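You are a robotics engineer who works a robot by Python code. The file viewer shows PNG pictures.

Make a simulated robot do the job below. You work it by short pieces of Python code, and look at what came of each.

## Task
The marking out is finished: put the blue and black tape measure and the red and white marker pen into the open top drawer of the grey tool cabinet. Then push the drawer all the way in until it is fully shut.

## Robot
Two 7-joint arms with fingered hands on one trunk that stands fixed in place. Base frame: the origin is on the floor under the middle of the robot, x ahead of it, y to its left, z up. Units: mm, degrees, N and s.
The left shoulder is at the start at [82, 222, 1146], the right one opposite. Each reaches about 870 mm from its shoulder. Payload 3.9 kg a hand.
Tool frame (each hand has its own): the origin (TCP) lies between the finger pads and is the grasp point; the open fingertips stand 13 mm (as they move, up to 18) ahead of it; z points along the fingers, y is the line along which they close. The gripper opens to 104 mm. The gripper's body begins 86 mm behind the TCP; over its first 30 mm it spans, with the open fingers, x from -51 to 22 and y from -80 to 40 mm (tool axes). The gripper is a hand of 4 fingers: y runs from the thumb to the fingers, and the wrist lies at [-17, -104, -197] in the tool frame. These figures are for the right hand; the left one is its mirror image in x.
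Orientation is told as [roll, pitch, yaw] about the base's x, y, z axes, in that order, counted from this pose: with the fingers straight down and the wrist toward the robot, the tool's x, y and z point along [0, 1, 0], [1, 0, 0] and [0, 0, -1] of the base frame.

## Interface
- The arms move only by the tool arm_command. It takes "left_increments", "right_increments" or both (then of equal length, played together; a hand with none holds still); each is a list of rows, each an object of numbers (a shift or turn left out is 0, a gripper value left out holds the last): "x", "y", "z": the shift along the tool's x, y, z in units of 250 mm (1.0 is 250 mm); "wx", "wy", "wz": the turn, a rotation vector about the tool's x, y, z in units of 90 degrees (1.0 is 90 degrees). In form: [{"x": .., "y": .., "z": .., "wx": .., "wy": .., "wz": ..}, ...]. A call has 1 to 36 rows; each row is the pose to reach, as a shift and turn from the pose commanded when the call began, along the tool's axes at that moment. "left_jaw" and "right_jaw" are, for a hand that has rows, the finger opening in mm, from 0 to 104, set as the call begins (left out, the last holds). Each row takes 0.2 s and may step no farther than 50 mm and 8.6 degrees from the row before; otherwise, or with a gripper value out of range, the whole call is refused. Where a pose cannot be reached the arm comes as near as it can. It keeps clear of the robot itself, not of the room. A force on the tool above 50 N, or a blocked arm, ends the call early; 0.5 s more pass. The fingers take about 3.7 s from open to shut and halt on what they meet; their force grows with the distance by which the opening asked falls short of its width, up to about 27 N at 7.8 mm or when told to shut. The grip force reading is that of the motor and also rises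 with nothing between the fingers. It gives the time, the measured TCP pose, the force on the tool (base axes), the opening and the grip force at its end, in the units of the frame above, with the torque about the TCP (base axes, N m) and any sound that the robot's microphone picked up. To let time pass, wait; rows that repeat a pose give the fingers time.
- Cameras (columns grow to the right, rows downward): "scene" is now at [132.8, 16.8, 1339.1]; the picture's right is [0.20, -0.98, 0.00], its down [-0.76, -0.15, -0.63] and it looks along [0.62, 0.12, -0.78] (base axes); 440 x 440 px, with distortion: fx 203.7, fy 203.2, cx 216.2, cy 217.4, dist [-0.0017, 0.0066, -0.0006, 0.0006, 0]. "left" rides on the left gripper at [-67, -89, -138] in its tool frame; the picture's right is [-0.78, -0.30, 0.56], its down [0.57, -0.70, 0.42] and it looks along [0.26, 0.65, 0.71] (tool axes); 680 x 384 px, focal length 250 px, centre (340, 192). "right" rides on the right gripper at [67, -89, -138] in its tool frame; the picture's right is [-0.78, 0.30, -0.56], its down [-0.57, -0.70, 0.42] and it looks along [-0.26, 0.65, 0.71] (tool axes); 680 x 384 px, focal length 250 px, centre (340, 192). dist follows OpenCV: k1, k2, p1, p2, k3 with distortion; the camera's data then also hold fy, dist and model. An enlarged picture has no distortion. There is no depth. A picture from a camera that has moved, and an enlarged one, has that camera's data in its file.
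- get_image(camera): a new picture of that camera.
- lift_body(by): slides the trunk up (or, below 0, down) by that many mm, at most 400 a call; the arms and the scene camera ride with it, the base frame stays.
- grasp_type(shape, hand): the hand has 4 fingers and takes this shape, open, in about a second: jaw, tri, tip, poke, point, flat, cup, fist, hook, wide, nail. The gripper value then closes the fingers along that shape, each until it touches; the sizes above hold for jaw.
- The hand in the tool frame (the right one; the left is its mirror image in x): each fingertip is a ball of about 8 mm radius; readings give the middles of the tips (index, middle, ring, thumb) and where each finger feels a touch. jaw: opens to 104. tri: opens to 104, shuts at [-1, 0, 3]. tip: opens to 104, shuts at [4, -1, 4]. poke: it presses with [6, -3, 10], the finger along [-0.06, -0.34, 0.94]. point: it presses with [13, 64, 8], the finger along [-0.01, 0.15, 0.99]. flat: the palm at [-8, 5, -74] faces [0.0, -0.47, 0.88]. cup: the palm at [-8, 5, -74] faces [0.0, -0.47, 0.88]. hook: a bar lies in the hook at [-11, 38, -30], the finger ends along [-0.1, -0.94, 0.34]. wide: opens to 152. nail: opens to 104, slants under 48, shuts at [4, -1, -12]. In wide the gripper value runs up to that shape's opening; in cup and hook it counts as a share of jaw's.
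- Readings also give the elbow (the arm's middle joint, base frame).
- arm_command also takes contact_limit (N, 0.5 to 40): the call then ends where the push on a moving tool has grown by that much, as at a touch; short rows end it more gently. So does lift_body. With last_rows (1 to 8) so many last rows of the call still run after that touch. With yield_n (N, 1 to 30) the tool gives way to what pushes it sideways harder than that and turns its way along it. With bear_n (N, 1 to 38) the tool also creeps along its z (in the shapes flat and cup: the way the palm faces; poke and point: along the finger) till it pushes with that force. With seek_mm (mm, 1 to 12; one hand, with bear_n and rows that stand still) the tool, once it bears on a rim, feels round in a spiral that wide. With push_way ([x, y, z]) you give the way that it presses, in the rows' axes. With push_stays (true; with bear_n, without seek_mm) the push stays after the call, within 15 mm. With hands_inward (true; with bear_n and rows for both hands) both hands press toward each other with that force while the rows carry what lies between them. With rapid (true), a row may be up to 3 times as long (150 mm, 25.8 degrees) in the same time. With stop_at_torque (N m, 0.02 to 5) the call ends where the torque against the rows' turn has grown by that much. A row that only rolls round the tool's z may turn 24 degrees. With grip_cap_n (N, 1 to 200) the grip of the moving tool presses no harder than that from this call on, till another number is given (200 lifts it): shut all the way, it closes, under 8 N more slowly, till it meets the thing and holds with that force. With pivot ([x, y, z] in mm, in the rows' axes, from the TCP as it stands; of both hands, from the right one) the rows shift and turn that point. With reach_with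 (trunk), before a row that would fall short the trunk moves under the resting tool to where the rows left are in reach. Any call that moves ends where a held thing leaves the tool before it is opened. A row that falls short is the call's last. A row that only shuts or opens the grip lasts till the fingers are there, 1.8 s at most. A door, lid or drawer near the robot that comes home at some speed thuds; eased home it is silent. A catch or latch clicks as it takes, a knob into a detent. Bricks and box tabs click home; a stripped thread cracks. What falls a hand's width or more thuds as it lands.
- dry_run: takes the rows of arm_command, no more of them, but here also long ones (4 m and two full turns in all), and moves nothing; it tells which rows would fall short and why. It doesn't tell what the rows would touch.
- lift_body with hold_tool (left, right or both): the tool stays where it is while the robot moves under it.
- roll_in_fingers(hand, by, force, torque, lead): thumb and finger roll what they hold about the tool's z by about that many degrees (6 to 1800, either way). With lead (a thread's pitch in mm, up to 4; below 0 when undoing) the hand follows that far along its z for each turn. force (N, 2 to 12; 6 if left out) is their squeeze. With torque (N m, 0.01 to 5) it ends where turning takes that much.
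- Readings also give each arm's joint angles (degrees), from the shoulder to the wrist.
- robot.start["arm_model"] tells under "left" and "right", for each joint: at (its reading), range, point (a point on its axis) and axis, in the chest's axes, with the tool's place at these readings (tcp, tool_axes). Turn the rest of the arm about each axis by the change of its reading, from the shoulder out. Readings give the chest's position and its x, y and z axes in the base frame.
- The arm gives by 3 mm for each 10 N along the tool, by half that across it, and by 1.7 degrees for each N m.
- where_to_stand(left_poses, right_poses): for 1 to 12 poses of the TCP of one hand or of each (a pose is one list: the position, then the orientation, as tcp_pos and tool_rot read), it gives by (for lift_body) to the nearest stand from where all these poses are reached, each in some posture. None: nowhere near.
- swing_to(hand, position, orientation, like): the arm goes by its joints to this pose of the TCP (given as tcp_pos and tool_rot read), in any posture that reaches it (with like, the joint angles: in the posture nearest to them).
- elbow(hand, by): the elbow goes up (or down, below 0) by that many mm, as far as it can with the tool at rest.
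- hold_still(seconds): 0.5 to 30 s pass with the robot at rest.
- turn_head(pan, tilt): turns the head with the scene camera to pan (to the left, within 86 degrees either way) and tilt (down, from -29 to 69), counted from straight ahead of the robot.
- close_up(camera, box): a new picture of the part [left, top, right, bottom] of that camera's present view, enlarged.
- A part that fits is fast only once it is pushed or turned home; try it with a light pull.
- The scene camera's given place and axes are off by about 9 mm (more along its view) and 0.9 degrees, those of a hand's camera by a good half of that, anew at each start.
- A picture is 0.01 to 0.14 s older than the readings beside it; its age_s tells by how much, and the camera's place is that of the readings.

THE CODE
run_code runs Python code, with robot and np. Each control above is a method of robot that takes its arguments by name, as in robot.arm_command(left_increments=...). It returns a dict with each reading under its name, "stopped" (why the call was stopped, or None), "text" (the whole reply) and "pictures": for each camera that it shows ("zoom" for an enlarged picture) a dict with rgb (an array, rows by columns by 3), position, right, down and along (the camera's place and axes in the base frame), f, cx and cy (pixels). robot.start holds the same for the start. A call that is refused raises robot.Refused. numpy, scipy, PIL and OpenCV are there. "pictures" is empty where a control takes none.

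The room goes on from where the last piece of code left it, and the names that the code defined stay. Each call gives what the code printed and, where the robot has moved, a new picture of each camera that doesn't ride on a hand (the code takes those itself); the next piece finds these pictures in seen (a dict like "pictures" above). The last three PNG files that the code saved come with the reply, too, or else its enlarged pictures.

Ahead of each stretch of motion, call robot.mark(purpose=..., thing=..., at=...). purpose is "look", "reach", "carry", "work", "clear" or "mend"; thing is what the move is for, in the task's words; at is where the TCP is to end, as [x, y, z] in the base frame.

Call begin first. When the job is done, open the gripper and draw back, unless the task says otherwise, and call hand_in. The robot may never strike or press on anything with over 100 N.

Request:
begin()

```text
The code runs in /workdir/runs/start0.
time_s: 0.0
left_tcp_pos: [461.1, 394.7, 1231.3]
left_tool_rot: [0.0, 0.1, 0.0]
left_force: [0.1, 0.4, -0.7]
left_torque: [0.05, 0.01, -0.02]
left_finger_gap: 103.6
left_gripper_force: 0.2
left_shape: jaw
left_fingertips: [[-12.3, 59.2, 3.6], [10.7, 59.2, 4.1], [34.4, 59.4, -0.1], [0.1, -59.7, 0.7]]
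left_joint angles: [34.2, 79.3, 21.6, 115.8, 84.3, -111.6, 31.2]
left_elbow: [175.4, 495.4, 1136.0]
right_tcp_pos: [541.9, -112.0, 1187.1]
right_tool_rot: [0.1, 0.1, 0.0]
right_force: [0.6, 0.4, 0.0]
right_torque: [-0.01, 0.01, -0.01]
right_finger_gap: 103.8
right_gripper_force: 0.1
right_shape: jaw
right_fingertips: [[12.5, 59.4, 3.0], [-10.6, 60.2, 3.7], [-35.7, 58.8, -0.2], [0.8, -59.8, 0.5]]
right_joint angles: [71.7, 48.6, -27.7, 117.5, 62.3, -115.2, 62.6]
right_elbow: [340.2, -364.7, 1145.4]
trunk travel left (down, up): [-595.0, 345.0]
chest position: [0.2, 0.2, 1142.6]
chest axes: [[1.0, 0.0, -0.0002], [0.0, 1.0, -0.0001], [0.0002, 0.0001, 1.0]]
head pan, tilt: [11.4, 50.9]
at 0 s; pictures: scene
```

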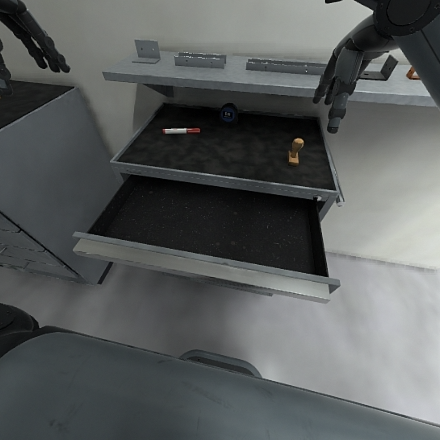

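```python
from PIL import Image
import json
print(robot.start.keys())
s=robot.start['pictures']['scene']
print({k:v for k,v in s.items() if k!='rgb'})
print(robot.start['arm_model'])
def save(p,name,scale=1):
    im=Image.fromarray(p['rgb'])
    if scale!=1: im=im.resize((int(im.width*scale),int(im.height*scale)),Image.LANCZOS)
    im.save(name)
save(s,'s.png',2.5)
r=robot.close_up(camera='scene',box=[150,80,260,190]); z1=r['pictures']['zoom']; print(r['text']); save(z1,'z1.png')
print({k:v for k,v in z1.items() if k!='rgb'}, z1['rgb'].shape)
```

```text
dict_keys(['stopped', 'text', 'time_s', 'left_tcp_pos', 'left_tool_rot', 'left_force', 'left_torque', 'left_finger_gap', 'left_gripper_force', 'left_shape', 'left_fingertips', 'left_joint angles', 'left_elbow', 'right_tcp_pos', 'right_tool_rot', 'right_force', 'right_torque', 'right_finger_gap', 'right_gripper_force', 'right_shape', 'right_fingertips', 'right_joint angles', 'right_elbow', 'trunk travel left (down, up)', 'chest position', 'chest axes', 'head pan, tilt', 'pictures', 'arm_model'])
{'position': array([ 132.8,   16.8, 1339.1]), 'right': array([ 1.977e-01, -9.803e-01,  1.000e-04]), 'down': array([-0.7613, -0.1536, -0.6299]), 'along': array([ 0.6175,  0.1245, -0.7766]), 'f': 203.7, 'cx': 216.2, 'cy': 217.4, 'fy': 203.2, 'dist': array([-0.0017,  0.0066, -0.0006,  0.0006,  0.    ]), 'model': 'radial', 'age_s': 0.026}
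{'left': {'at': [34.19, 79.34, 21.56, 115.8, 84.28, -111.64, 31.15], 'range': [[-66.0, 170.0], [-23.0, 147.0], [-147.0, 147.0], [2.0, 144.0], [-164.0, 164.0], [-115.0, 115.0], [-172.0, 172.0]], 'point': [[69.8, 153.4, 0.1], [81.3, 221.9, 3.5], [104.1, 305.1, -5.8], [174.7, 497.1, -3.6], [234.5, 469.5, 88.3], [355.8, 410.9, 286.7], [388.9, 410.9, 242.7]], 'axis': [[0.0001, -0.9553, -0.2956], [0.8271, -0.1661, 0.5369], [-0.2625, -0.9589, 0.1077], [0.7662, -0.275, -0.5809], [-0.4139, 0.4804, -0.7733], [-0.4128, -0.8561, -0.3109], [-0.6016, 0.0, 0.7988]], 'slides': [False, False, False, False, False, False, False], 'tcp': [460.2, 394.1, 90.1], 'tool_axes': [[-0.0005, 1.0, -0.0004], [1.0, 0.0005, -0.0003], [-0.0003, -0.0004, -1.0]]}, 'right': {'at': [71.69, 48.59, -27.75, 117.49, 62.33, -115.17, 62.59], 'range': [[-66.0, 170.0], [-23.0, 147.0], [-147.0, 147.0], [2.0, 144.0], [-164.0, 164.0], [-115.0, 115.0], [-172.0, 172.0]], 'point': [[69.8, -153.6, 0.1], [89.3, -219.0, 13.5], [159.6, -269.1, 4.7], [338.8, -367.8, 2.3], [375.5, -287.1, 72.4], [437.0, -129.3, 242.1], [470.1, -129.3, 198.2]], 'axis': [[-0.0001, -0.9554, 0.2954], [-0.314, -0.2805, -0.9071], [0.8103, -0.577, -0.1021], [-0.2917, -0.5483, 0.7838], [0.0769, 0.8033, 0.5905], [0.709, -0.4605, 0.5342], [0.6018, 0.0001, -0.7986]], 'slides': [False, False, False, False, False, False, False], 'tcp': [541.4, -112.5, 45.6], 'tool_axes': [[0.0, 1.0, 0.0002], [1.0, 0.0, 0.0], [0.0, 0.0002, -1.0]]}}
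4.00 times; it has an f, cx and cy of its own
{'position': array([ 132.8,   16.8, 1339.1]), 'right': array([ 1.977e-01, -9.803e-01,  1.000e-04]), 'down': array([-0.7613, -0.1536, -0.6299]), 'along': array([ 0.6175,  0.1245, -0.7766]), 'f': 814.3, 'cx': 264.7, 'cy': 549.5, 'age_s': 0.026} (440, 440, 3)
at 0 s; pictures: s.png, z1.png
```

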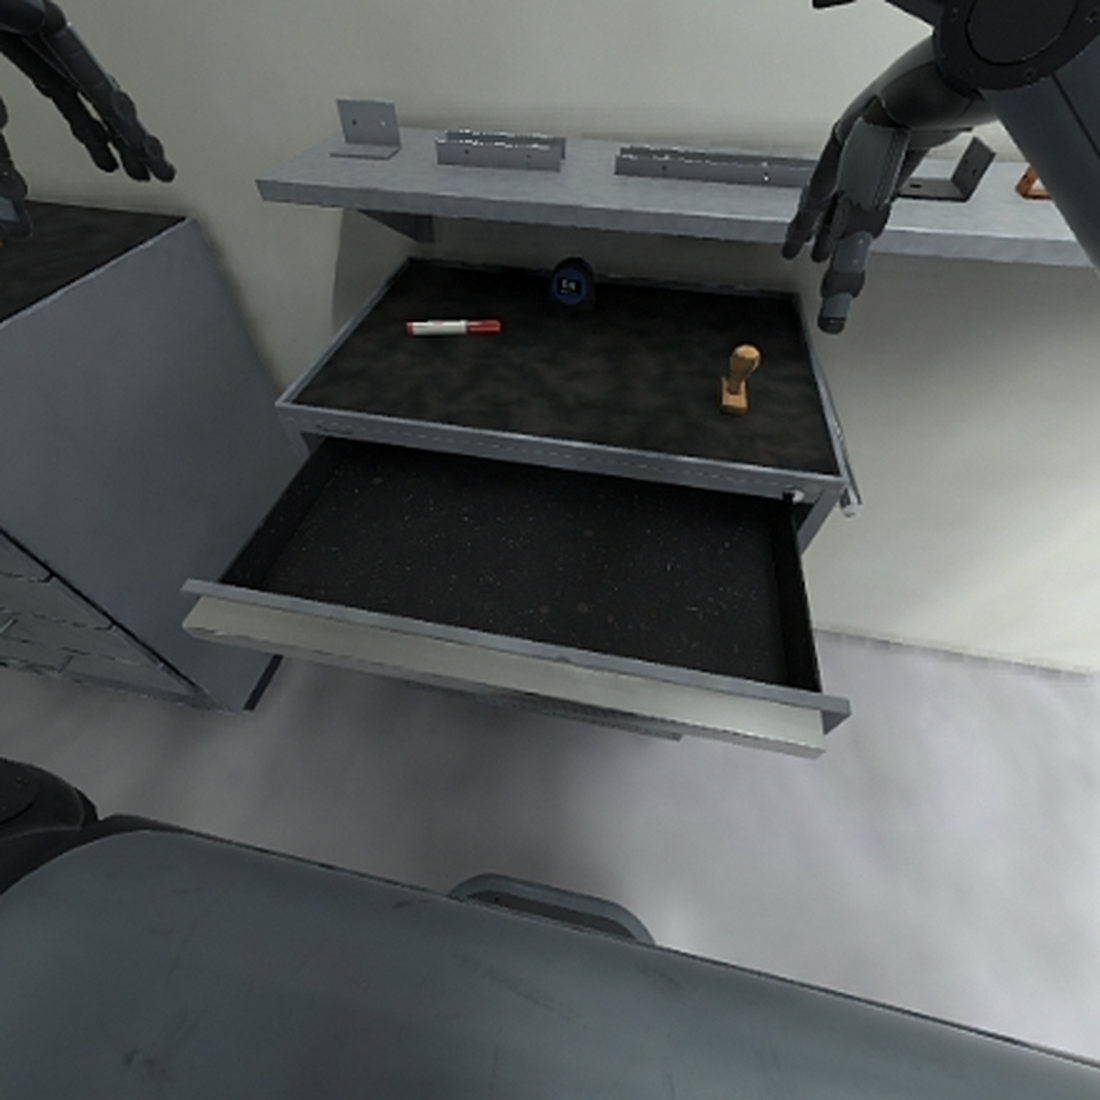

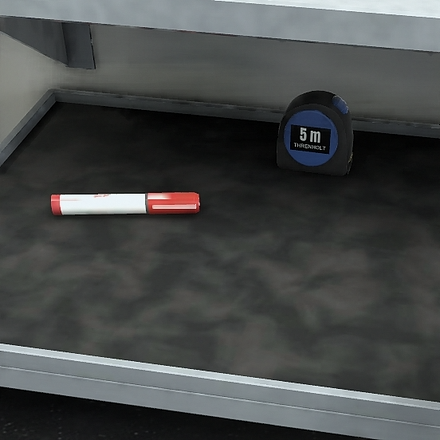

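```python
L0=robot.get_image(camera='left')['pictures']['left']
R0=robot.get_image(camera='right')['pictures']['right']
for p in (L0,R0): print({k:v for k,v in p.items() if k!='rgb'})
save(L0,'l.png',2);save(R0,'r.png',2)
```

```text
{'position': array([ 372.1,  329. , 1369.4]), 'right': array([-0.2956, -0.7771, -0.5557]), 'down': array([-0.703 ,  0.5707, -0.4243]), 'along': array([ 0.6468,  0.2652, -0.7151]), 'f': 249.7, 'cx': 340.0, 'cy': 192.0, 'age_s': 0.046}
{'position': array([ 452.2,  -45.5, 1324.9]), 'right': array([ 0.2975, -0.7755,  0.5568]), 'down': array([-0.7016, -0.5732, -0.4233]), 'along': array([ 0.6475, -0.2647, -0.7146]), 'f': 249.7, 'cx': 340.0, 'cy': 192.0, 'age_s': 0.02}
at 0 s; pictures: l.png, r.png
```

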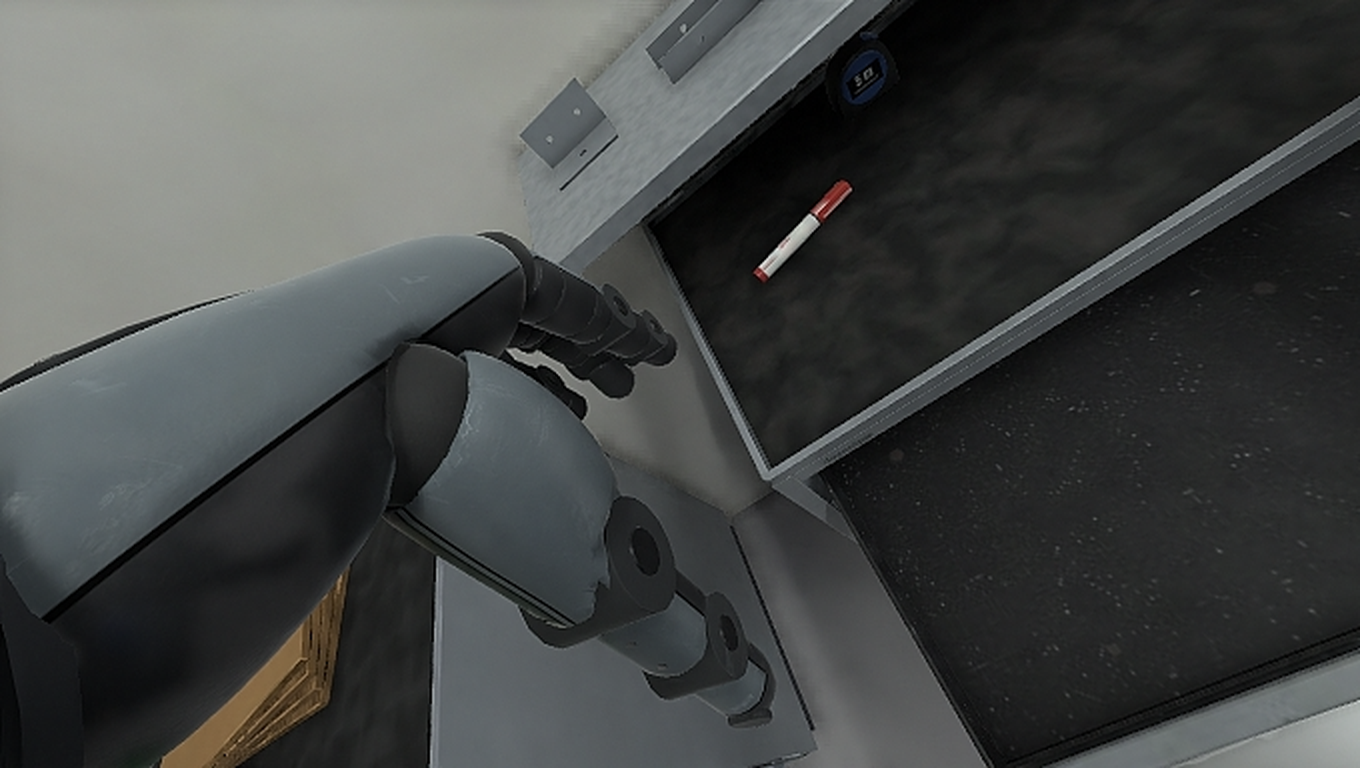

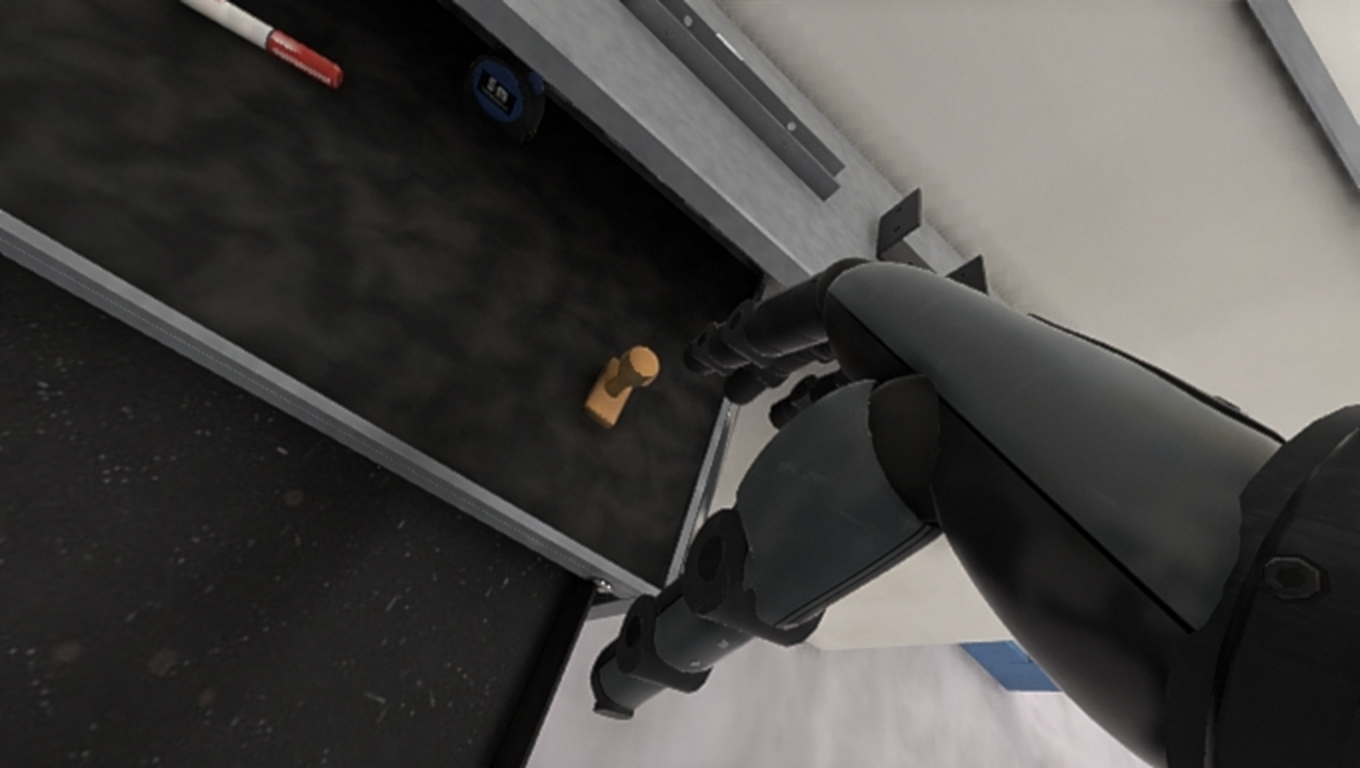

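```python
def zoom(cam,box):
    return robot.close_up(camera=cam,box=box)['pictures']['zoom']
def bright(p,name,g=0.55,scale=2):
    a=(p['rgb']/255.)**g*255
    im=Image.fromarray(a.astype(np.uint8)); im=im.resize((int(im.width*scale),int(im.height*scale)),Image.LANCZOS); im.save(name)
ZsT=zoom('scene',[192,78,266,152]); ZlT=zoom('left',[375,0,489,64]); ZrT=zoom('right',[195,16,309,80])
bright(ZsT,'a.png');bright(ZlT,'b.png');bright(ZrT,'c.png')
for p in (ZsT,ZlT,ZrT): print(p['rgb'].shape,p['f'],p['cx'],p['cy'])
```

```text
(440, 440, 3) 1210.8 143.9 829.1
(384, 680, 3) 1489.7 -208.8 1145.3
(384, 680, 3) 1489.7 864.9 1050.9
at 0 s; pictures: a.png, b.png, c.png
```

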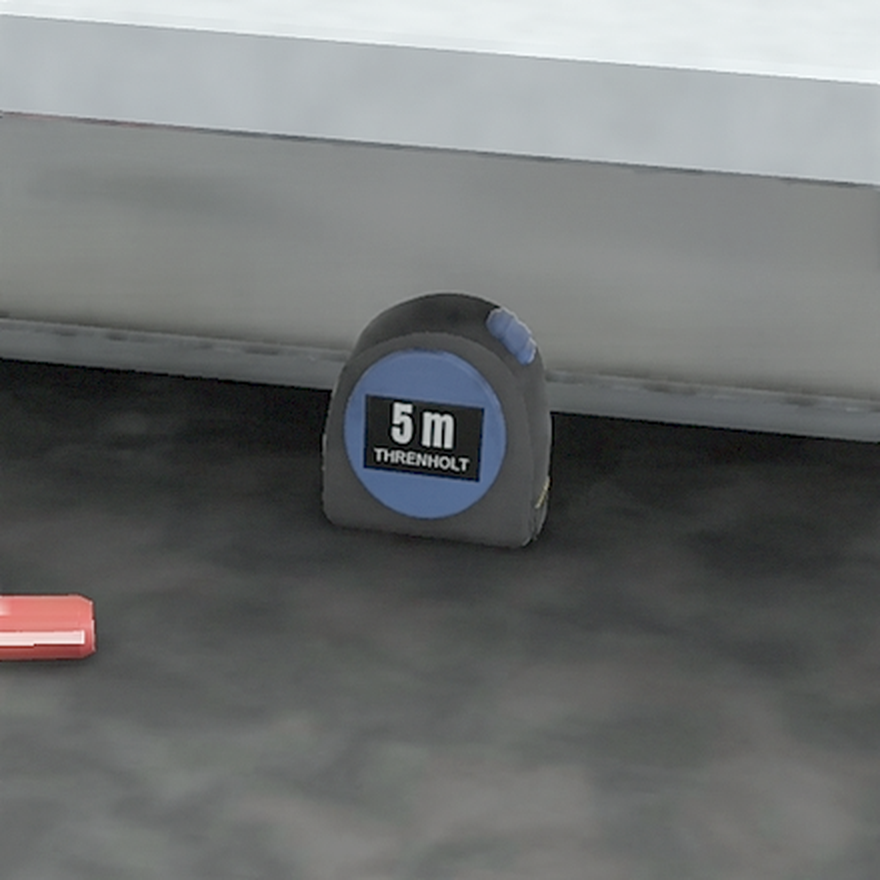

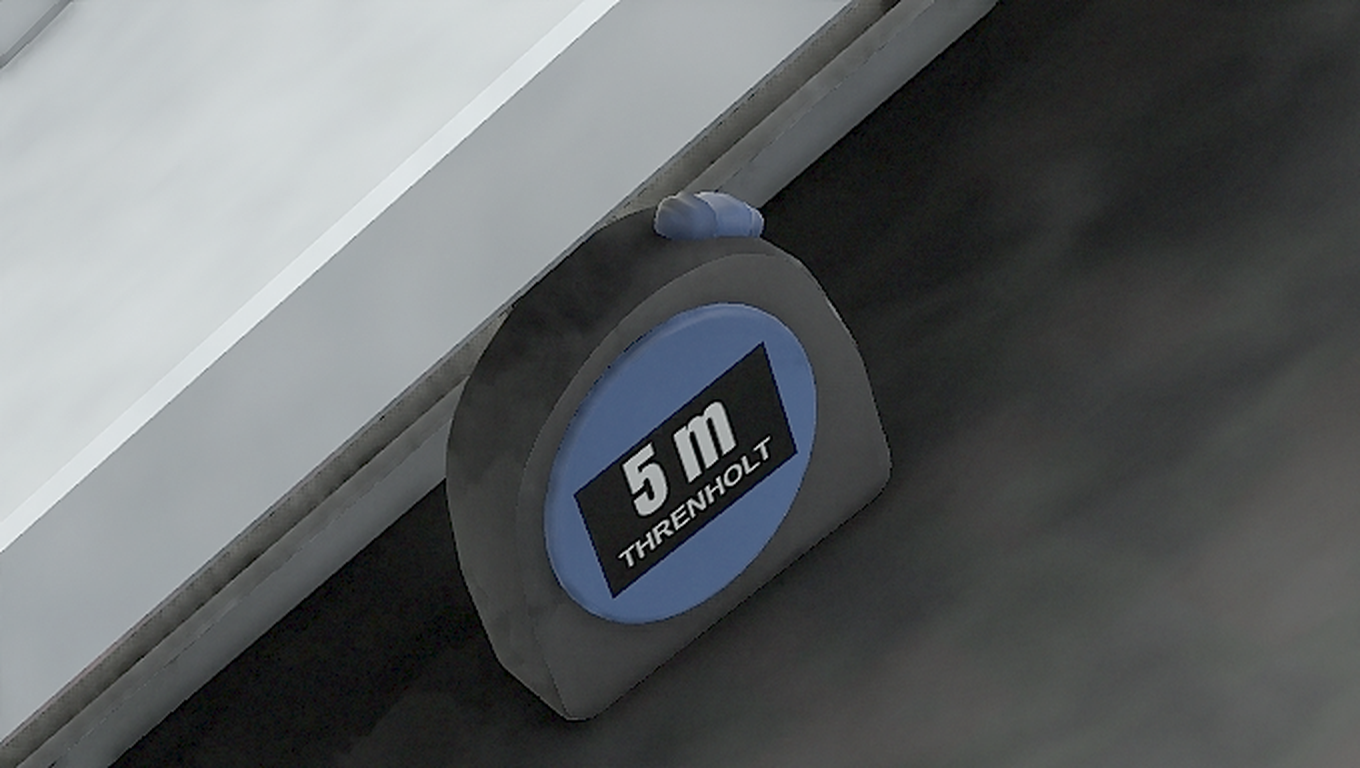

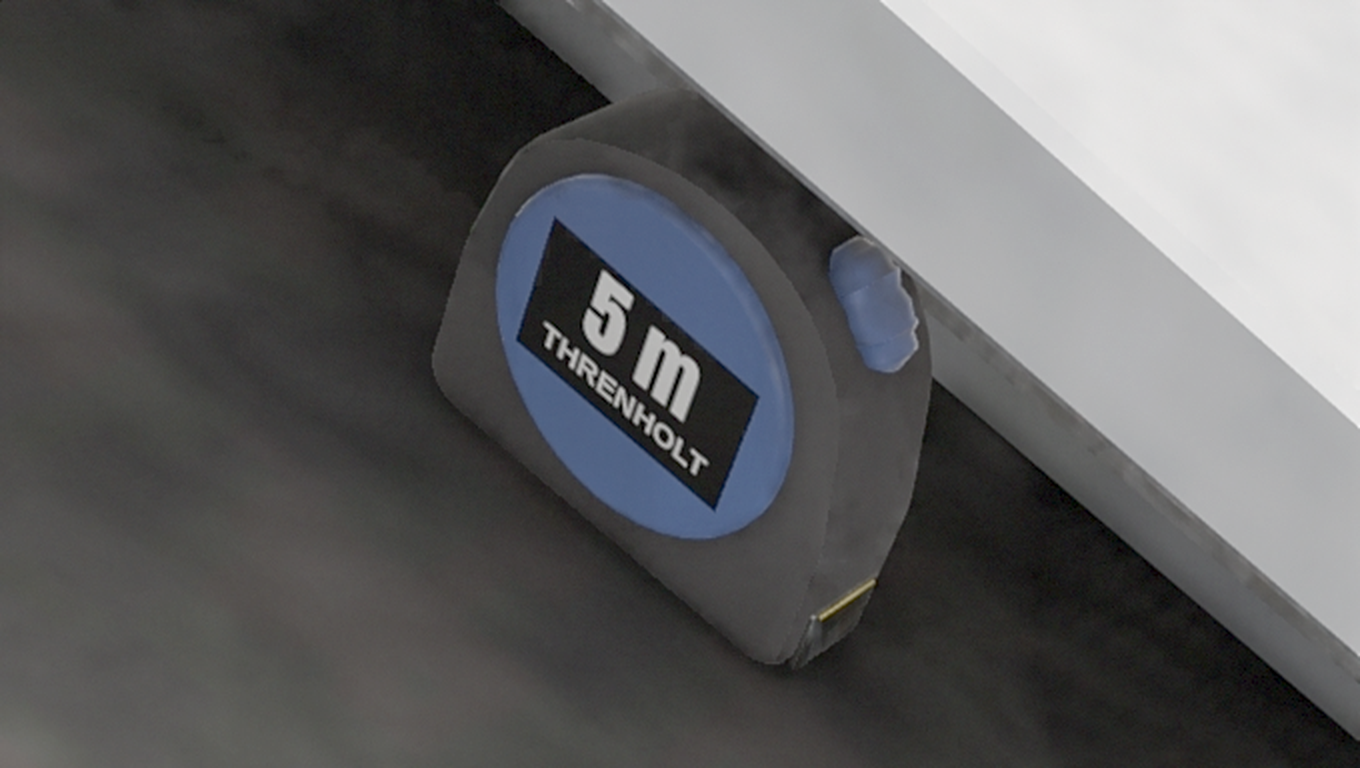

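```python
import cv2
def ray(p,u,v,scale=1):
    u=(u+0.5)/scale-0.5 if scale!=1 else u; v=(v+0.5)/scale-0.5 if scale!=1 else v
    if 'dist' in p:
        K=np.array([[p['f'],0,p['cx']],[0,p['fy'],p['cy']],[0,0,1]])
        x,y=cv2.undistortPoints(np.array([[[u,v]]],float),K,np.array(p['dist']))[0,0]
    else:
        x=(u-p['cx'])/p['f']; y=(v-p['cy'])/p['f']
    d=p['along']+x*p['right']+y*p['down']
    return np.array(p['position'],float),d/np.linalg.norm(d)
def tri(rays):
    A=np.zeros((3,3));b=np.zeros(3)
    for o,d in rays:
        M=np.eye(3)-np.outer(d,d);A+=M;b+=M@o
    x=np.linalg.solve(A,b)
    return x.round(1),[round(float(np.linalg.norm(np.cross(x-o,d))),1) for o,d in rays]
def onz(r,z):
    o,d=r; return (o+d*(z-o[2])/d[2]).round(1)
def onx(r,x):
    o,d=r; return (o+d*(x-o[0])/d[0]).round(1)
def proj(p,X,scale=1):
    q=np.array(X,float)-p['position']; z=q@p['along']
    return np.array([(p['cx']+p['f']*(q@p['right'])/z+.5)*scale-.5,(p['cy']+p.get('fy',p['f'])*(q@p['down'])/z+.5)*scale-.5])
lab={'TL':((366,395),(574,494),(555,218)),'TR':((484,408),(764,342),(759,398)),'BR':((478,481),(797,452),(715,511)),'BL':((363,467),(613,598),(517,340))}
for k,(a,b,c) in lab.items():
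    rs=[ray(ZsT,*a,2),ray(ZlT,*b,2),ray(ZrT,*c,2)]
    print(k,tri(rs),tri(rs[1:]))
ZsM=zoom('scene',[145,95,219,169]); ZlM=zoom('left',[345,83,459,147]); ZrM=zoom('right',[75,0,189,64])
bright(ZsM,'a.png',.8);bright(ZlM,'b.png',.8);bright(ZrM,'c.png',.8)
```

```text
TL (array([ 910. ,  144.9, 1007.3]), [8.9, 5.9, 3.5]) (array([ 907.4,  143.1, 1014.1]), [0.6, 0.6])
TR (array([ 907.2,  106.6, 1007.9]), [9.2, 6.0, 3.6]) (array([ 905. ,  104.7, 1014.5]), [0.6, 0.6])
BR (array([907.3, 106.8, 985.1]), [9.1, 5.8, 3.7]) (array([905.1, 104.8, 991.7]), [0.3, 0.3])
BL (array([909.9, 145. , 984.6]), [8.6, 5.6, 3.5]) (array([907.4, 143.1, 991.3]), [0.4, 0.4])
at 0 s; pictures: a.png, b.png, c.png
```

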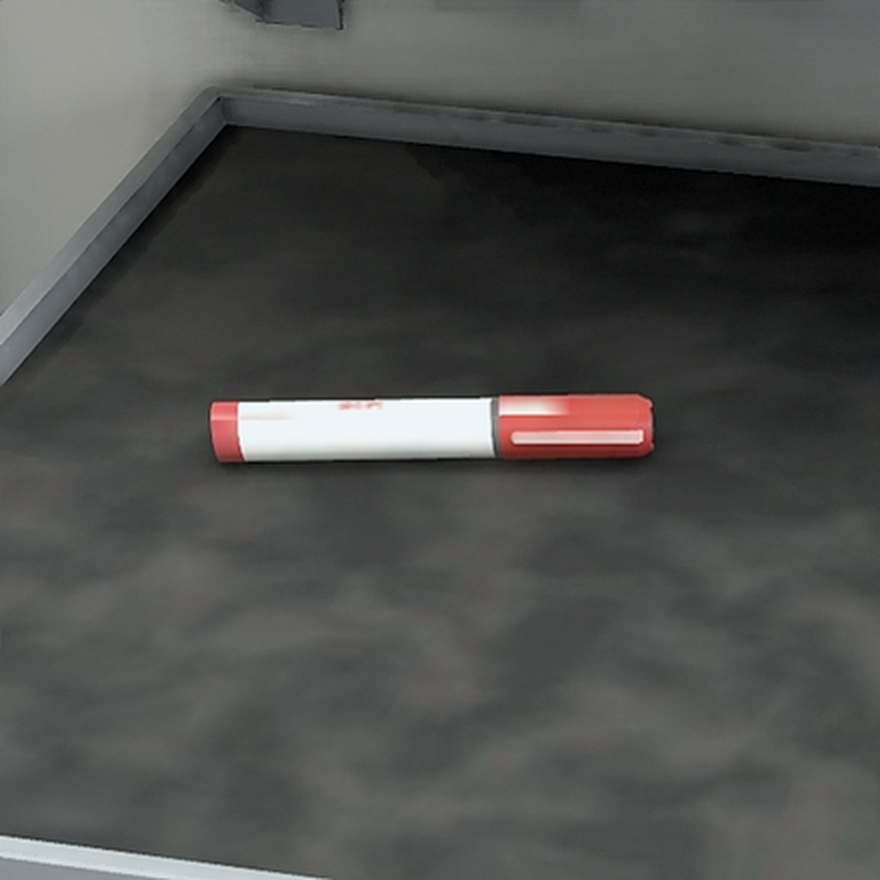

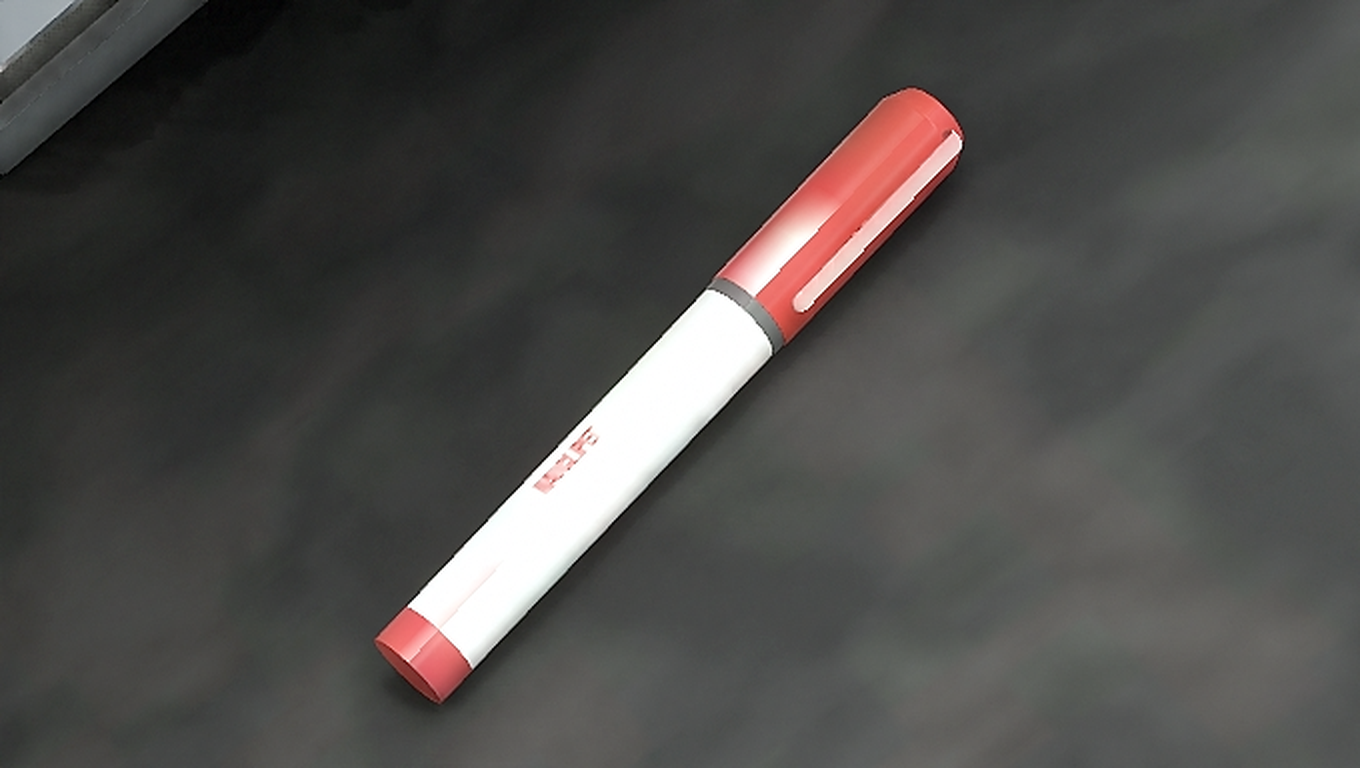

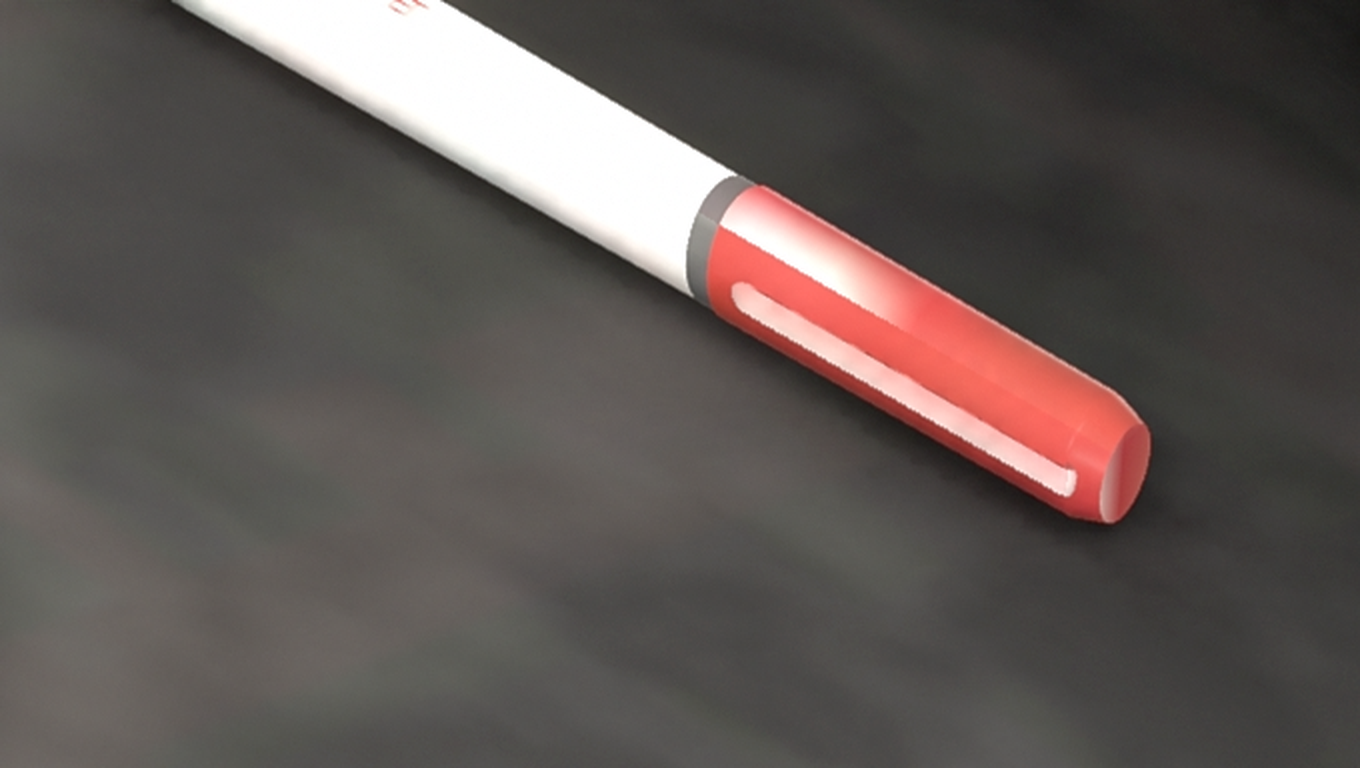

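```python
mk={'clipL':((511,437),(799,308),(734,292)),'clipR':((643,436),(957,138),(1073,483))}
for k,(a,b,c) in mk.items():
    rs=[ray(ZsM,*a,2),ray(ZlM,*b,2),ray(ZrM,*c,2)]
    print(k,tri(rs),tri(rs[1:]))
print('ring',tri([ray(ZlM,746,317,2),ray(ZrM,722,240,2)]))
ZsA=zoom('scene',[65,140,185,260]); ZsB=zoom('scene',[250,185,370,305]); ZsC=zoom('scene',[90,30,200,140])
bright(ZsA,'a.png',.6,2.5);bright(ZsB,'b.png',.6,2.5);bright(ZsC,'c.png',.7,2.5)
```

```text
clipL (array([798.1, 251.4, 972.4]), [6.1, 4.4, 2.6]) (array([796.1, 249.5, 978.3]), [0.5, 0.5])
clipR (array([808.3, 212.8, 971.9]), [6.7, 4.7, 2.8]) (array([806.2, 211. , 978.2]), [0.4, 0.4])
ring (array([803.1, 256.8, 977.9]), [0.6, 0.6])
at 0 s; pictures: a.png, b.png, c.png
```

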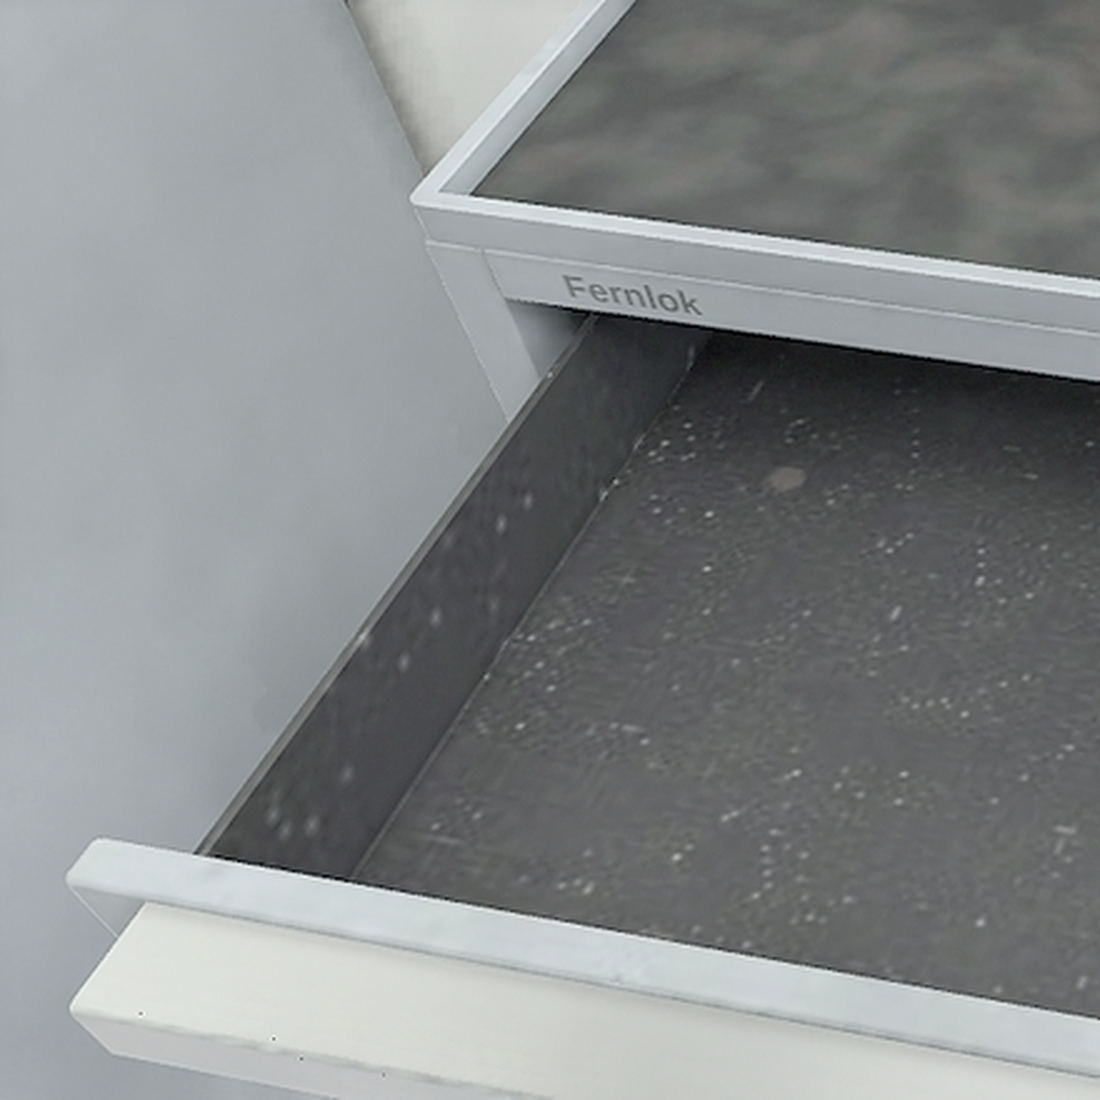

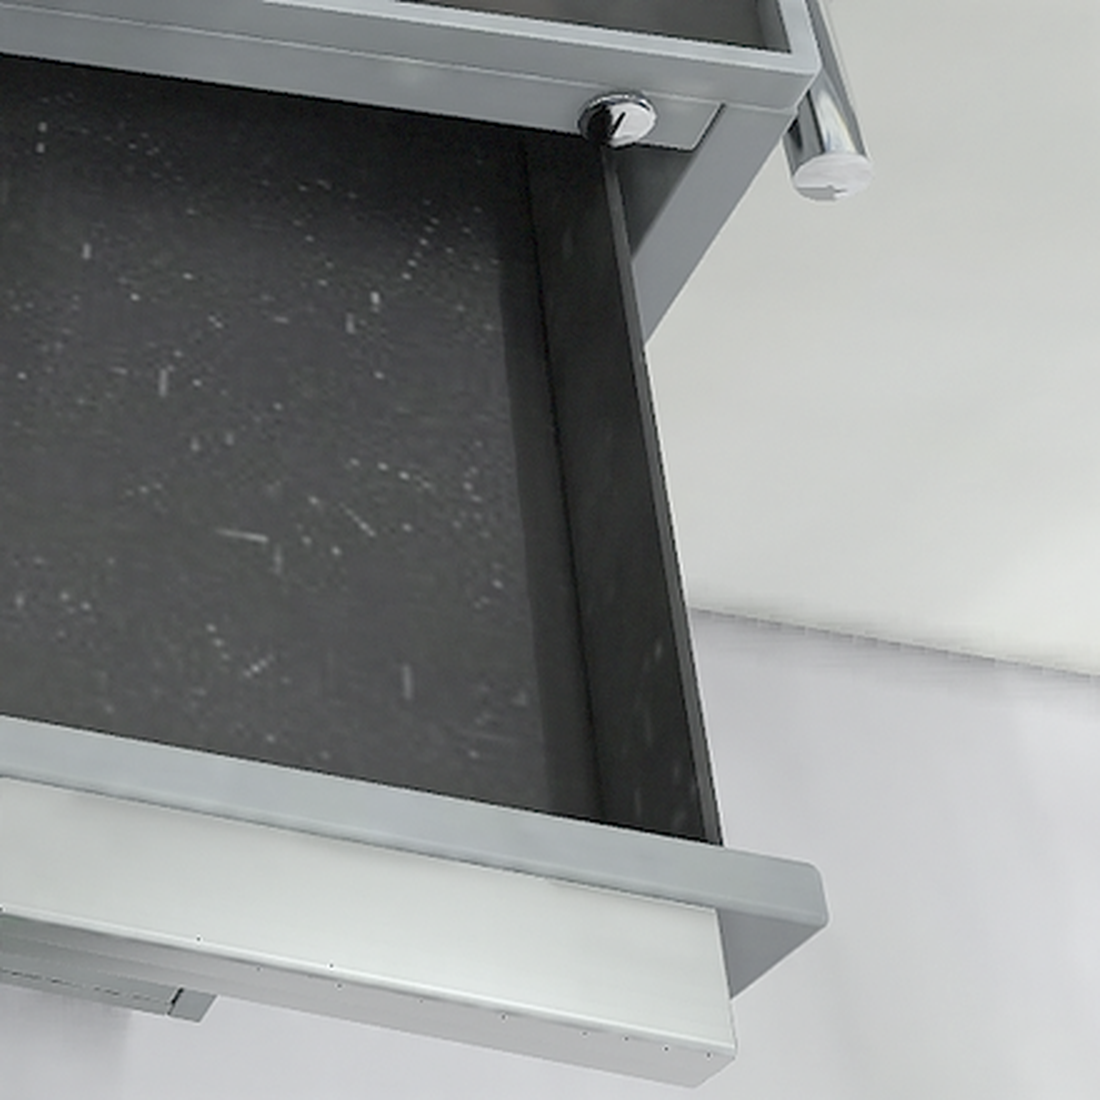

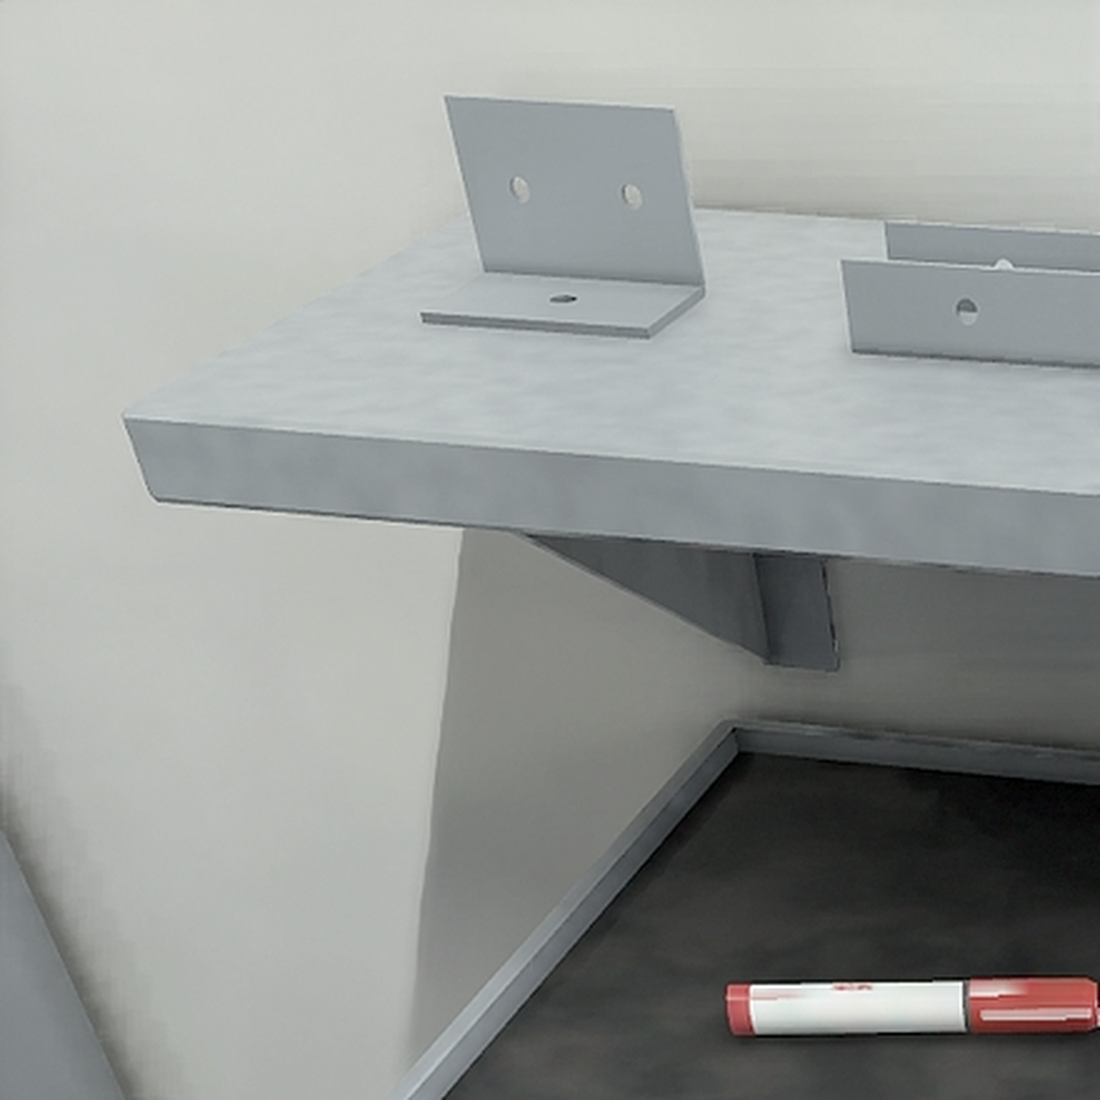

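```python
ZlA=zoom('left',[340,192,680,384]); ZrB=zoom('right',[170,256,397,384]); ZlC=zoom('left',[220,25,447,153])
bright(ZlA,'a.png',.6,2);bright(ZrB,'b.png',.6,2);bright(ZlC,'c.png',.7,2)
```

```text
at 0 s; pictures: a.png, b.png, c.png
```

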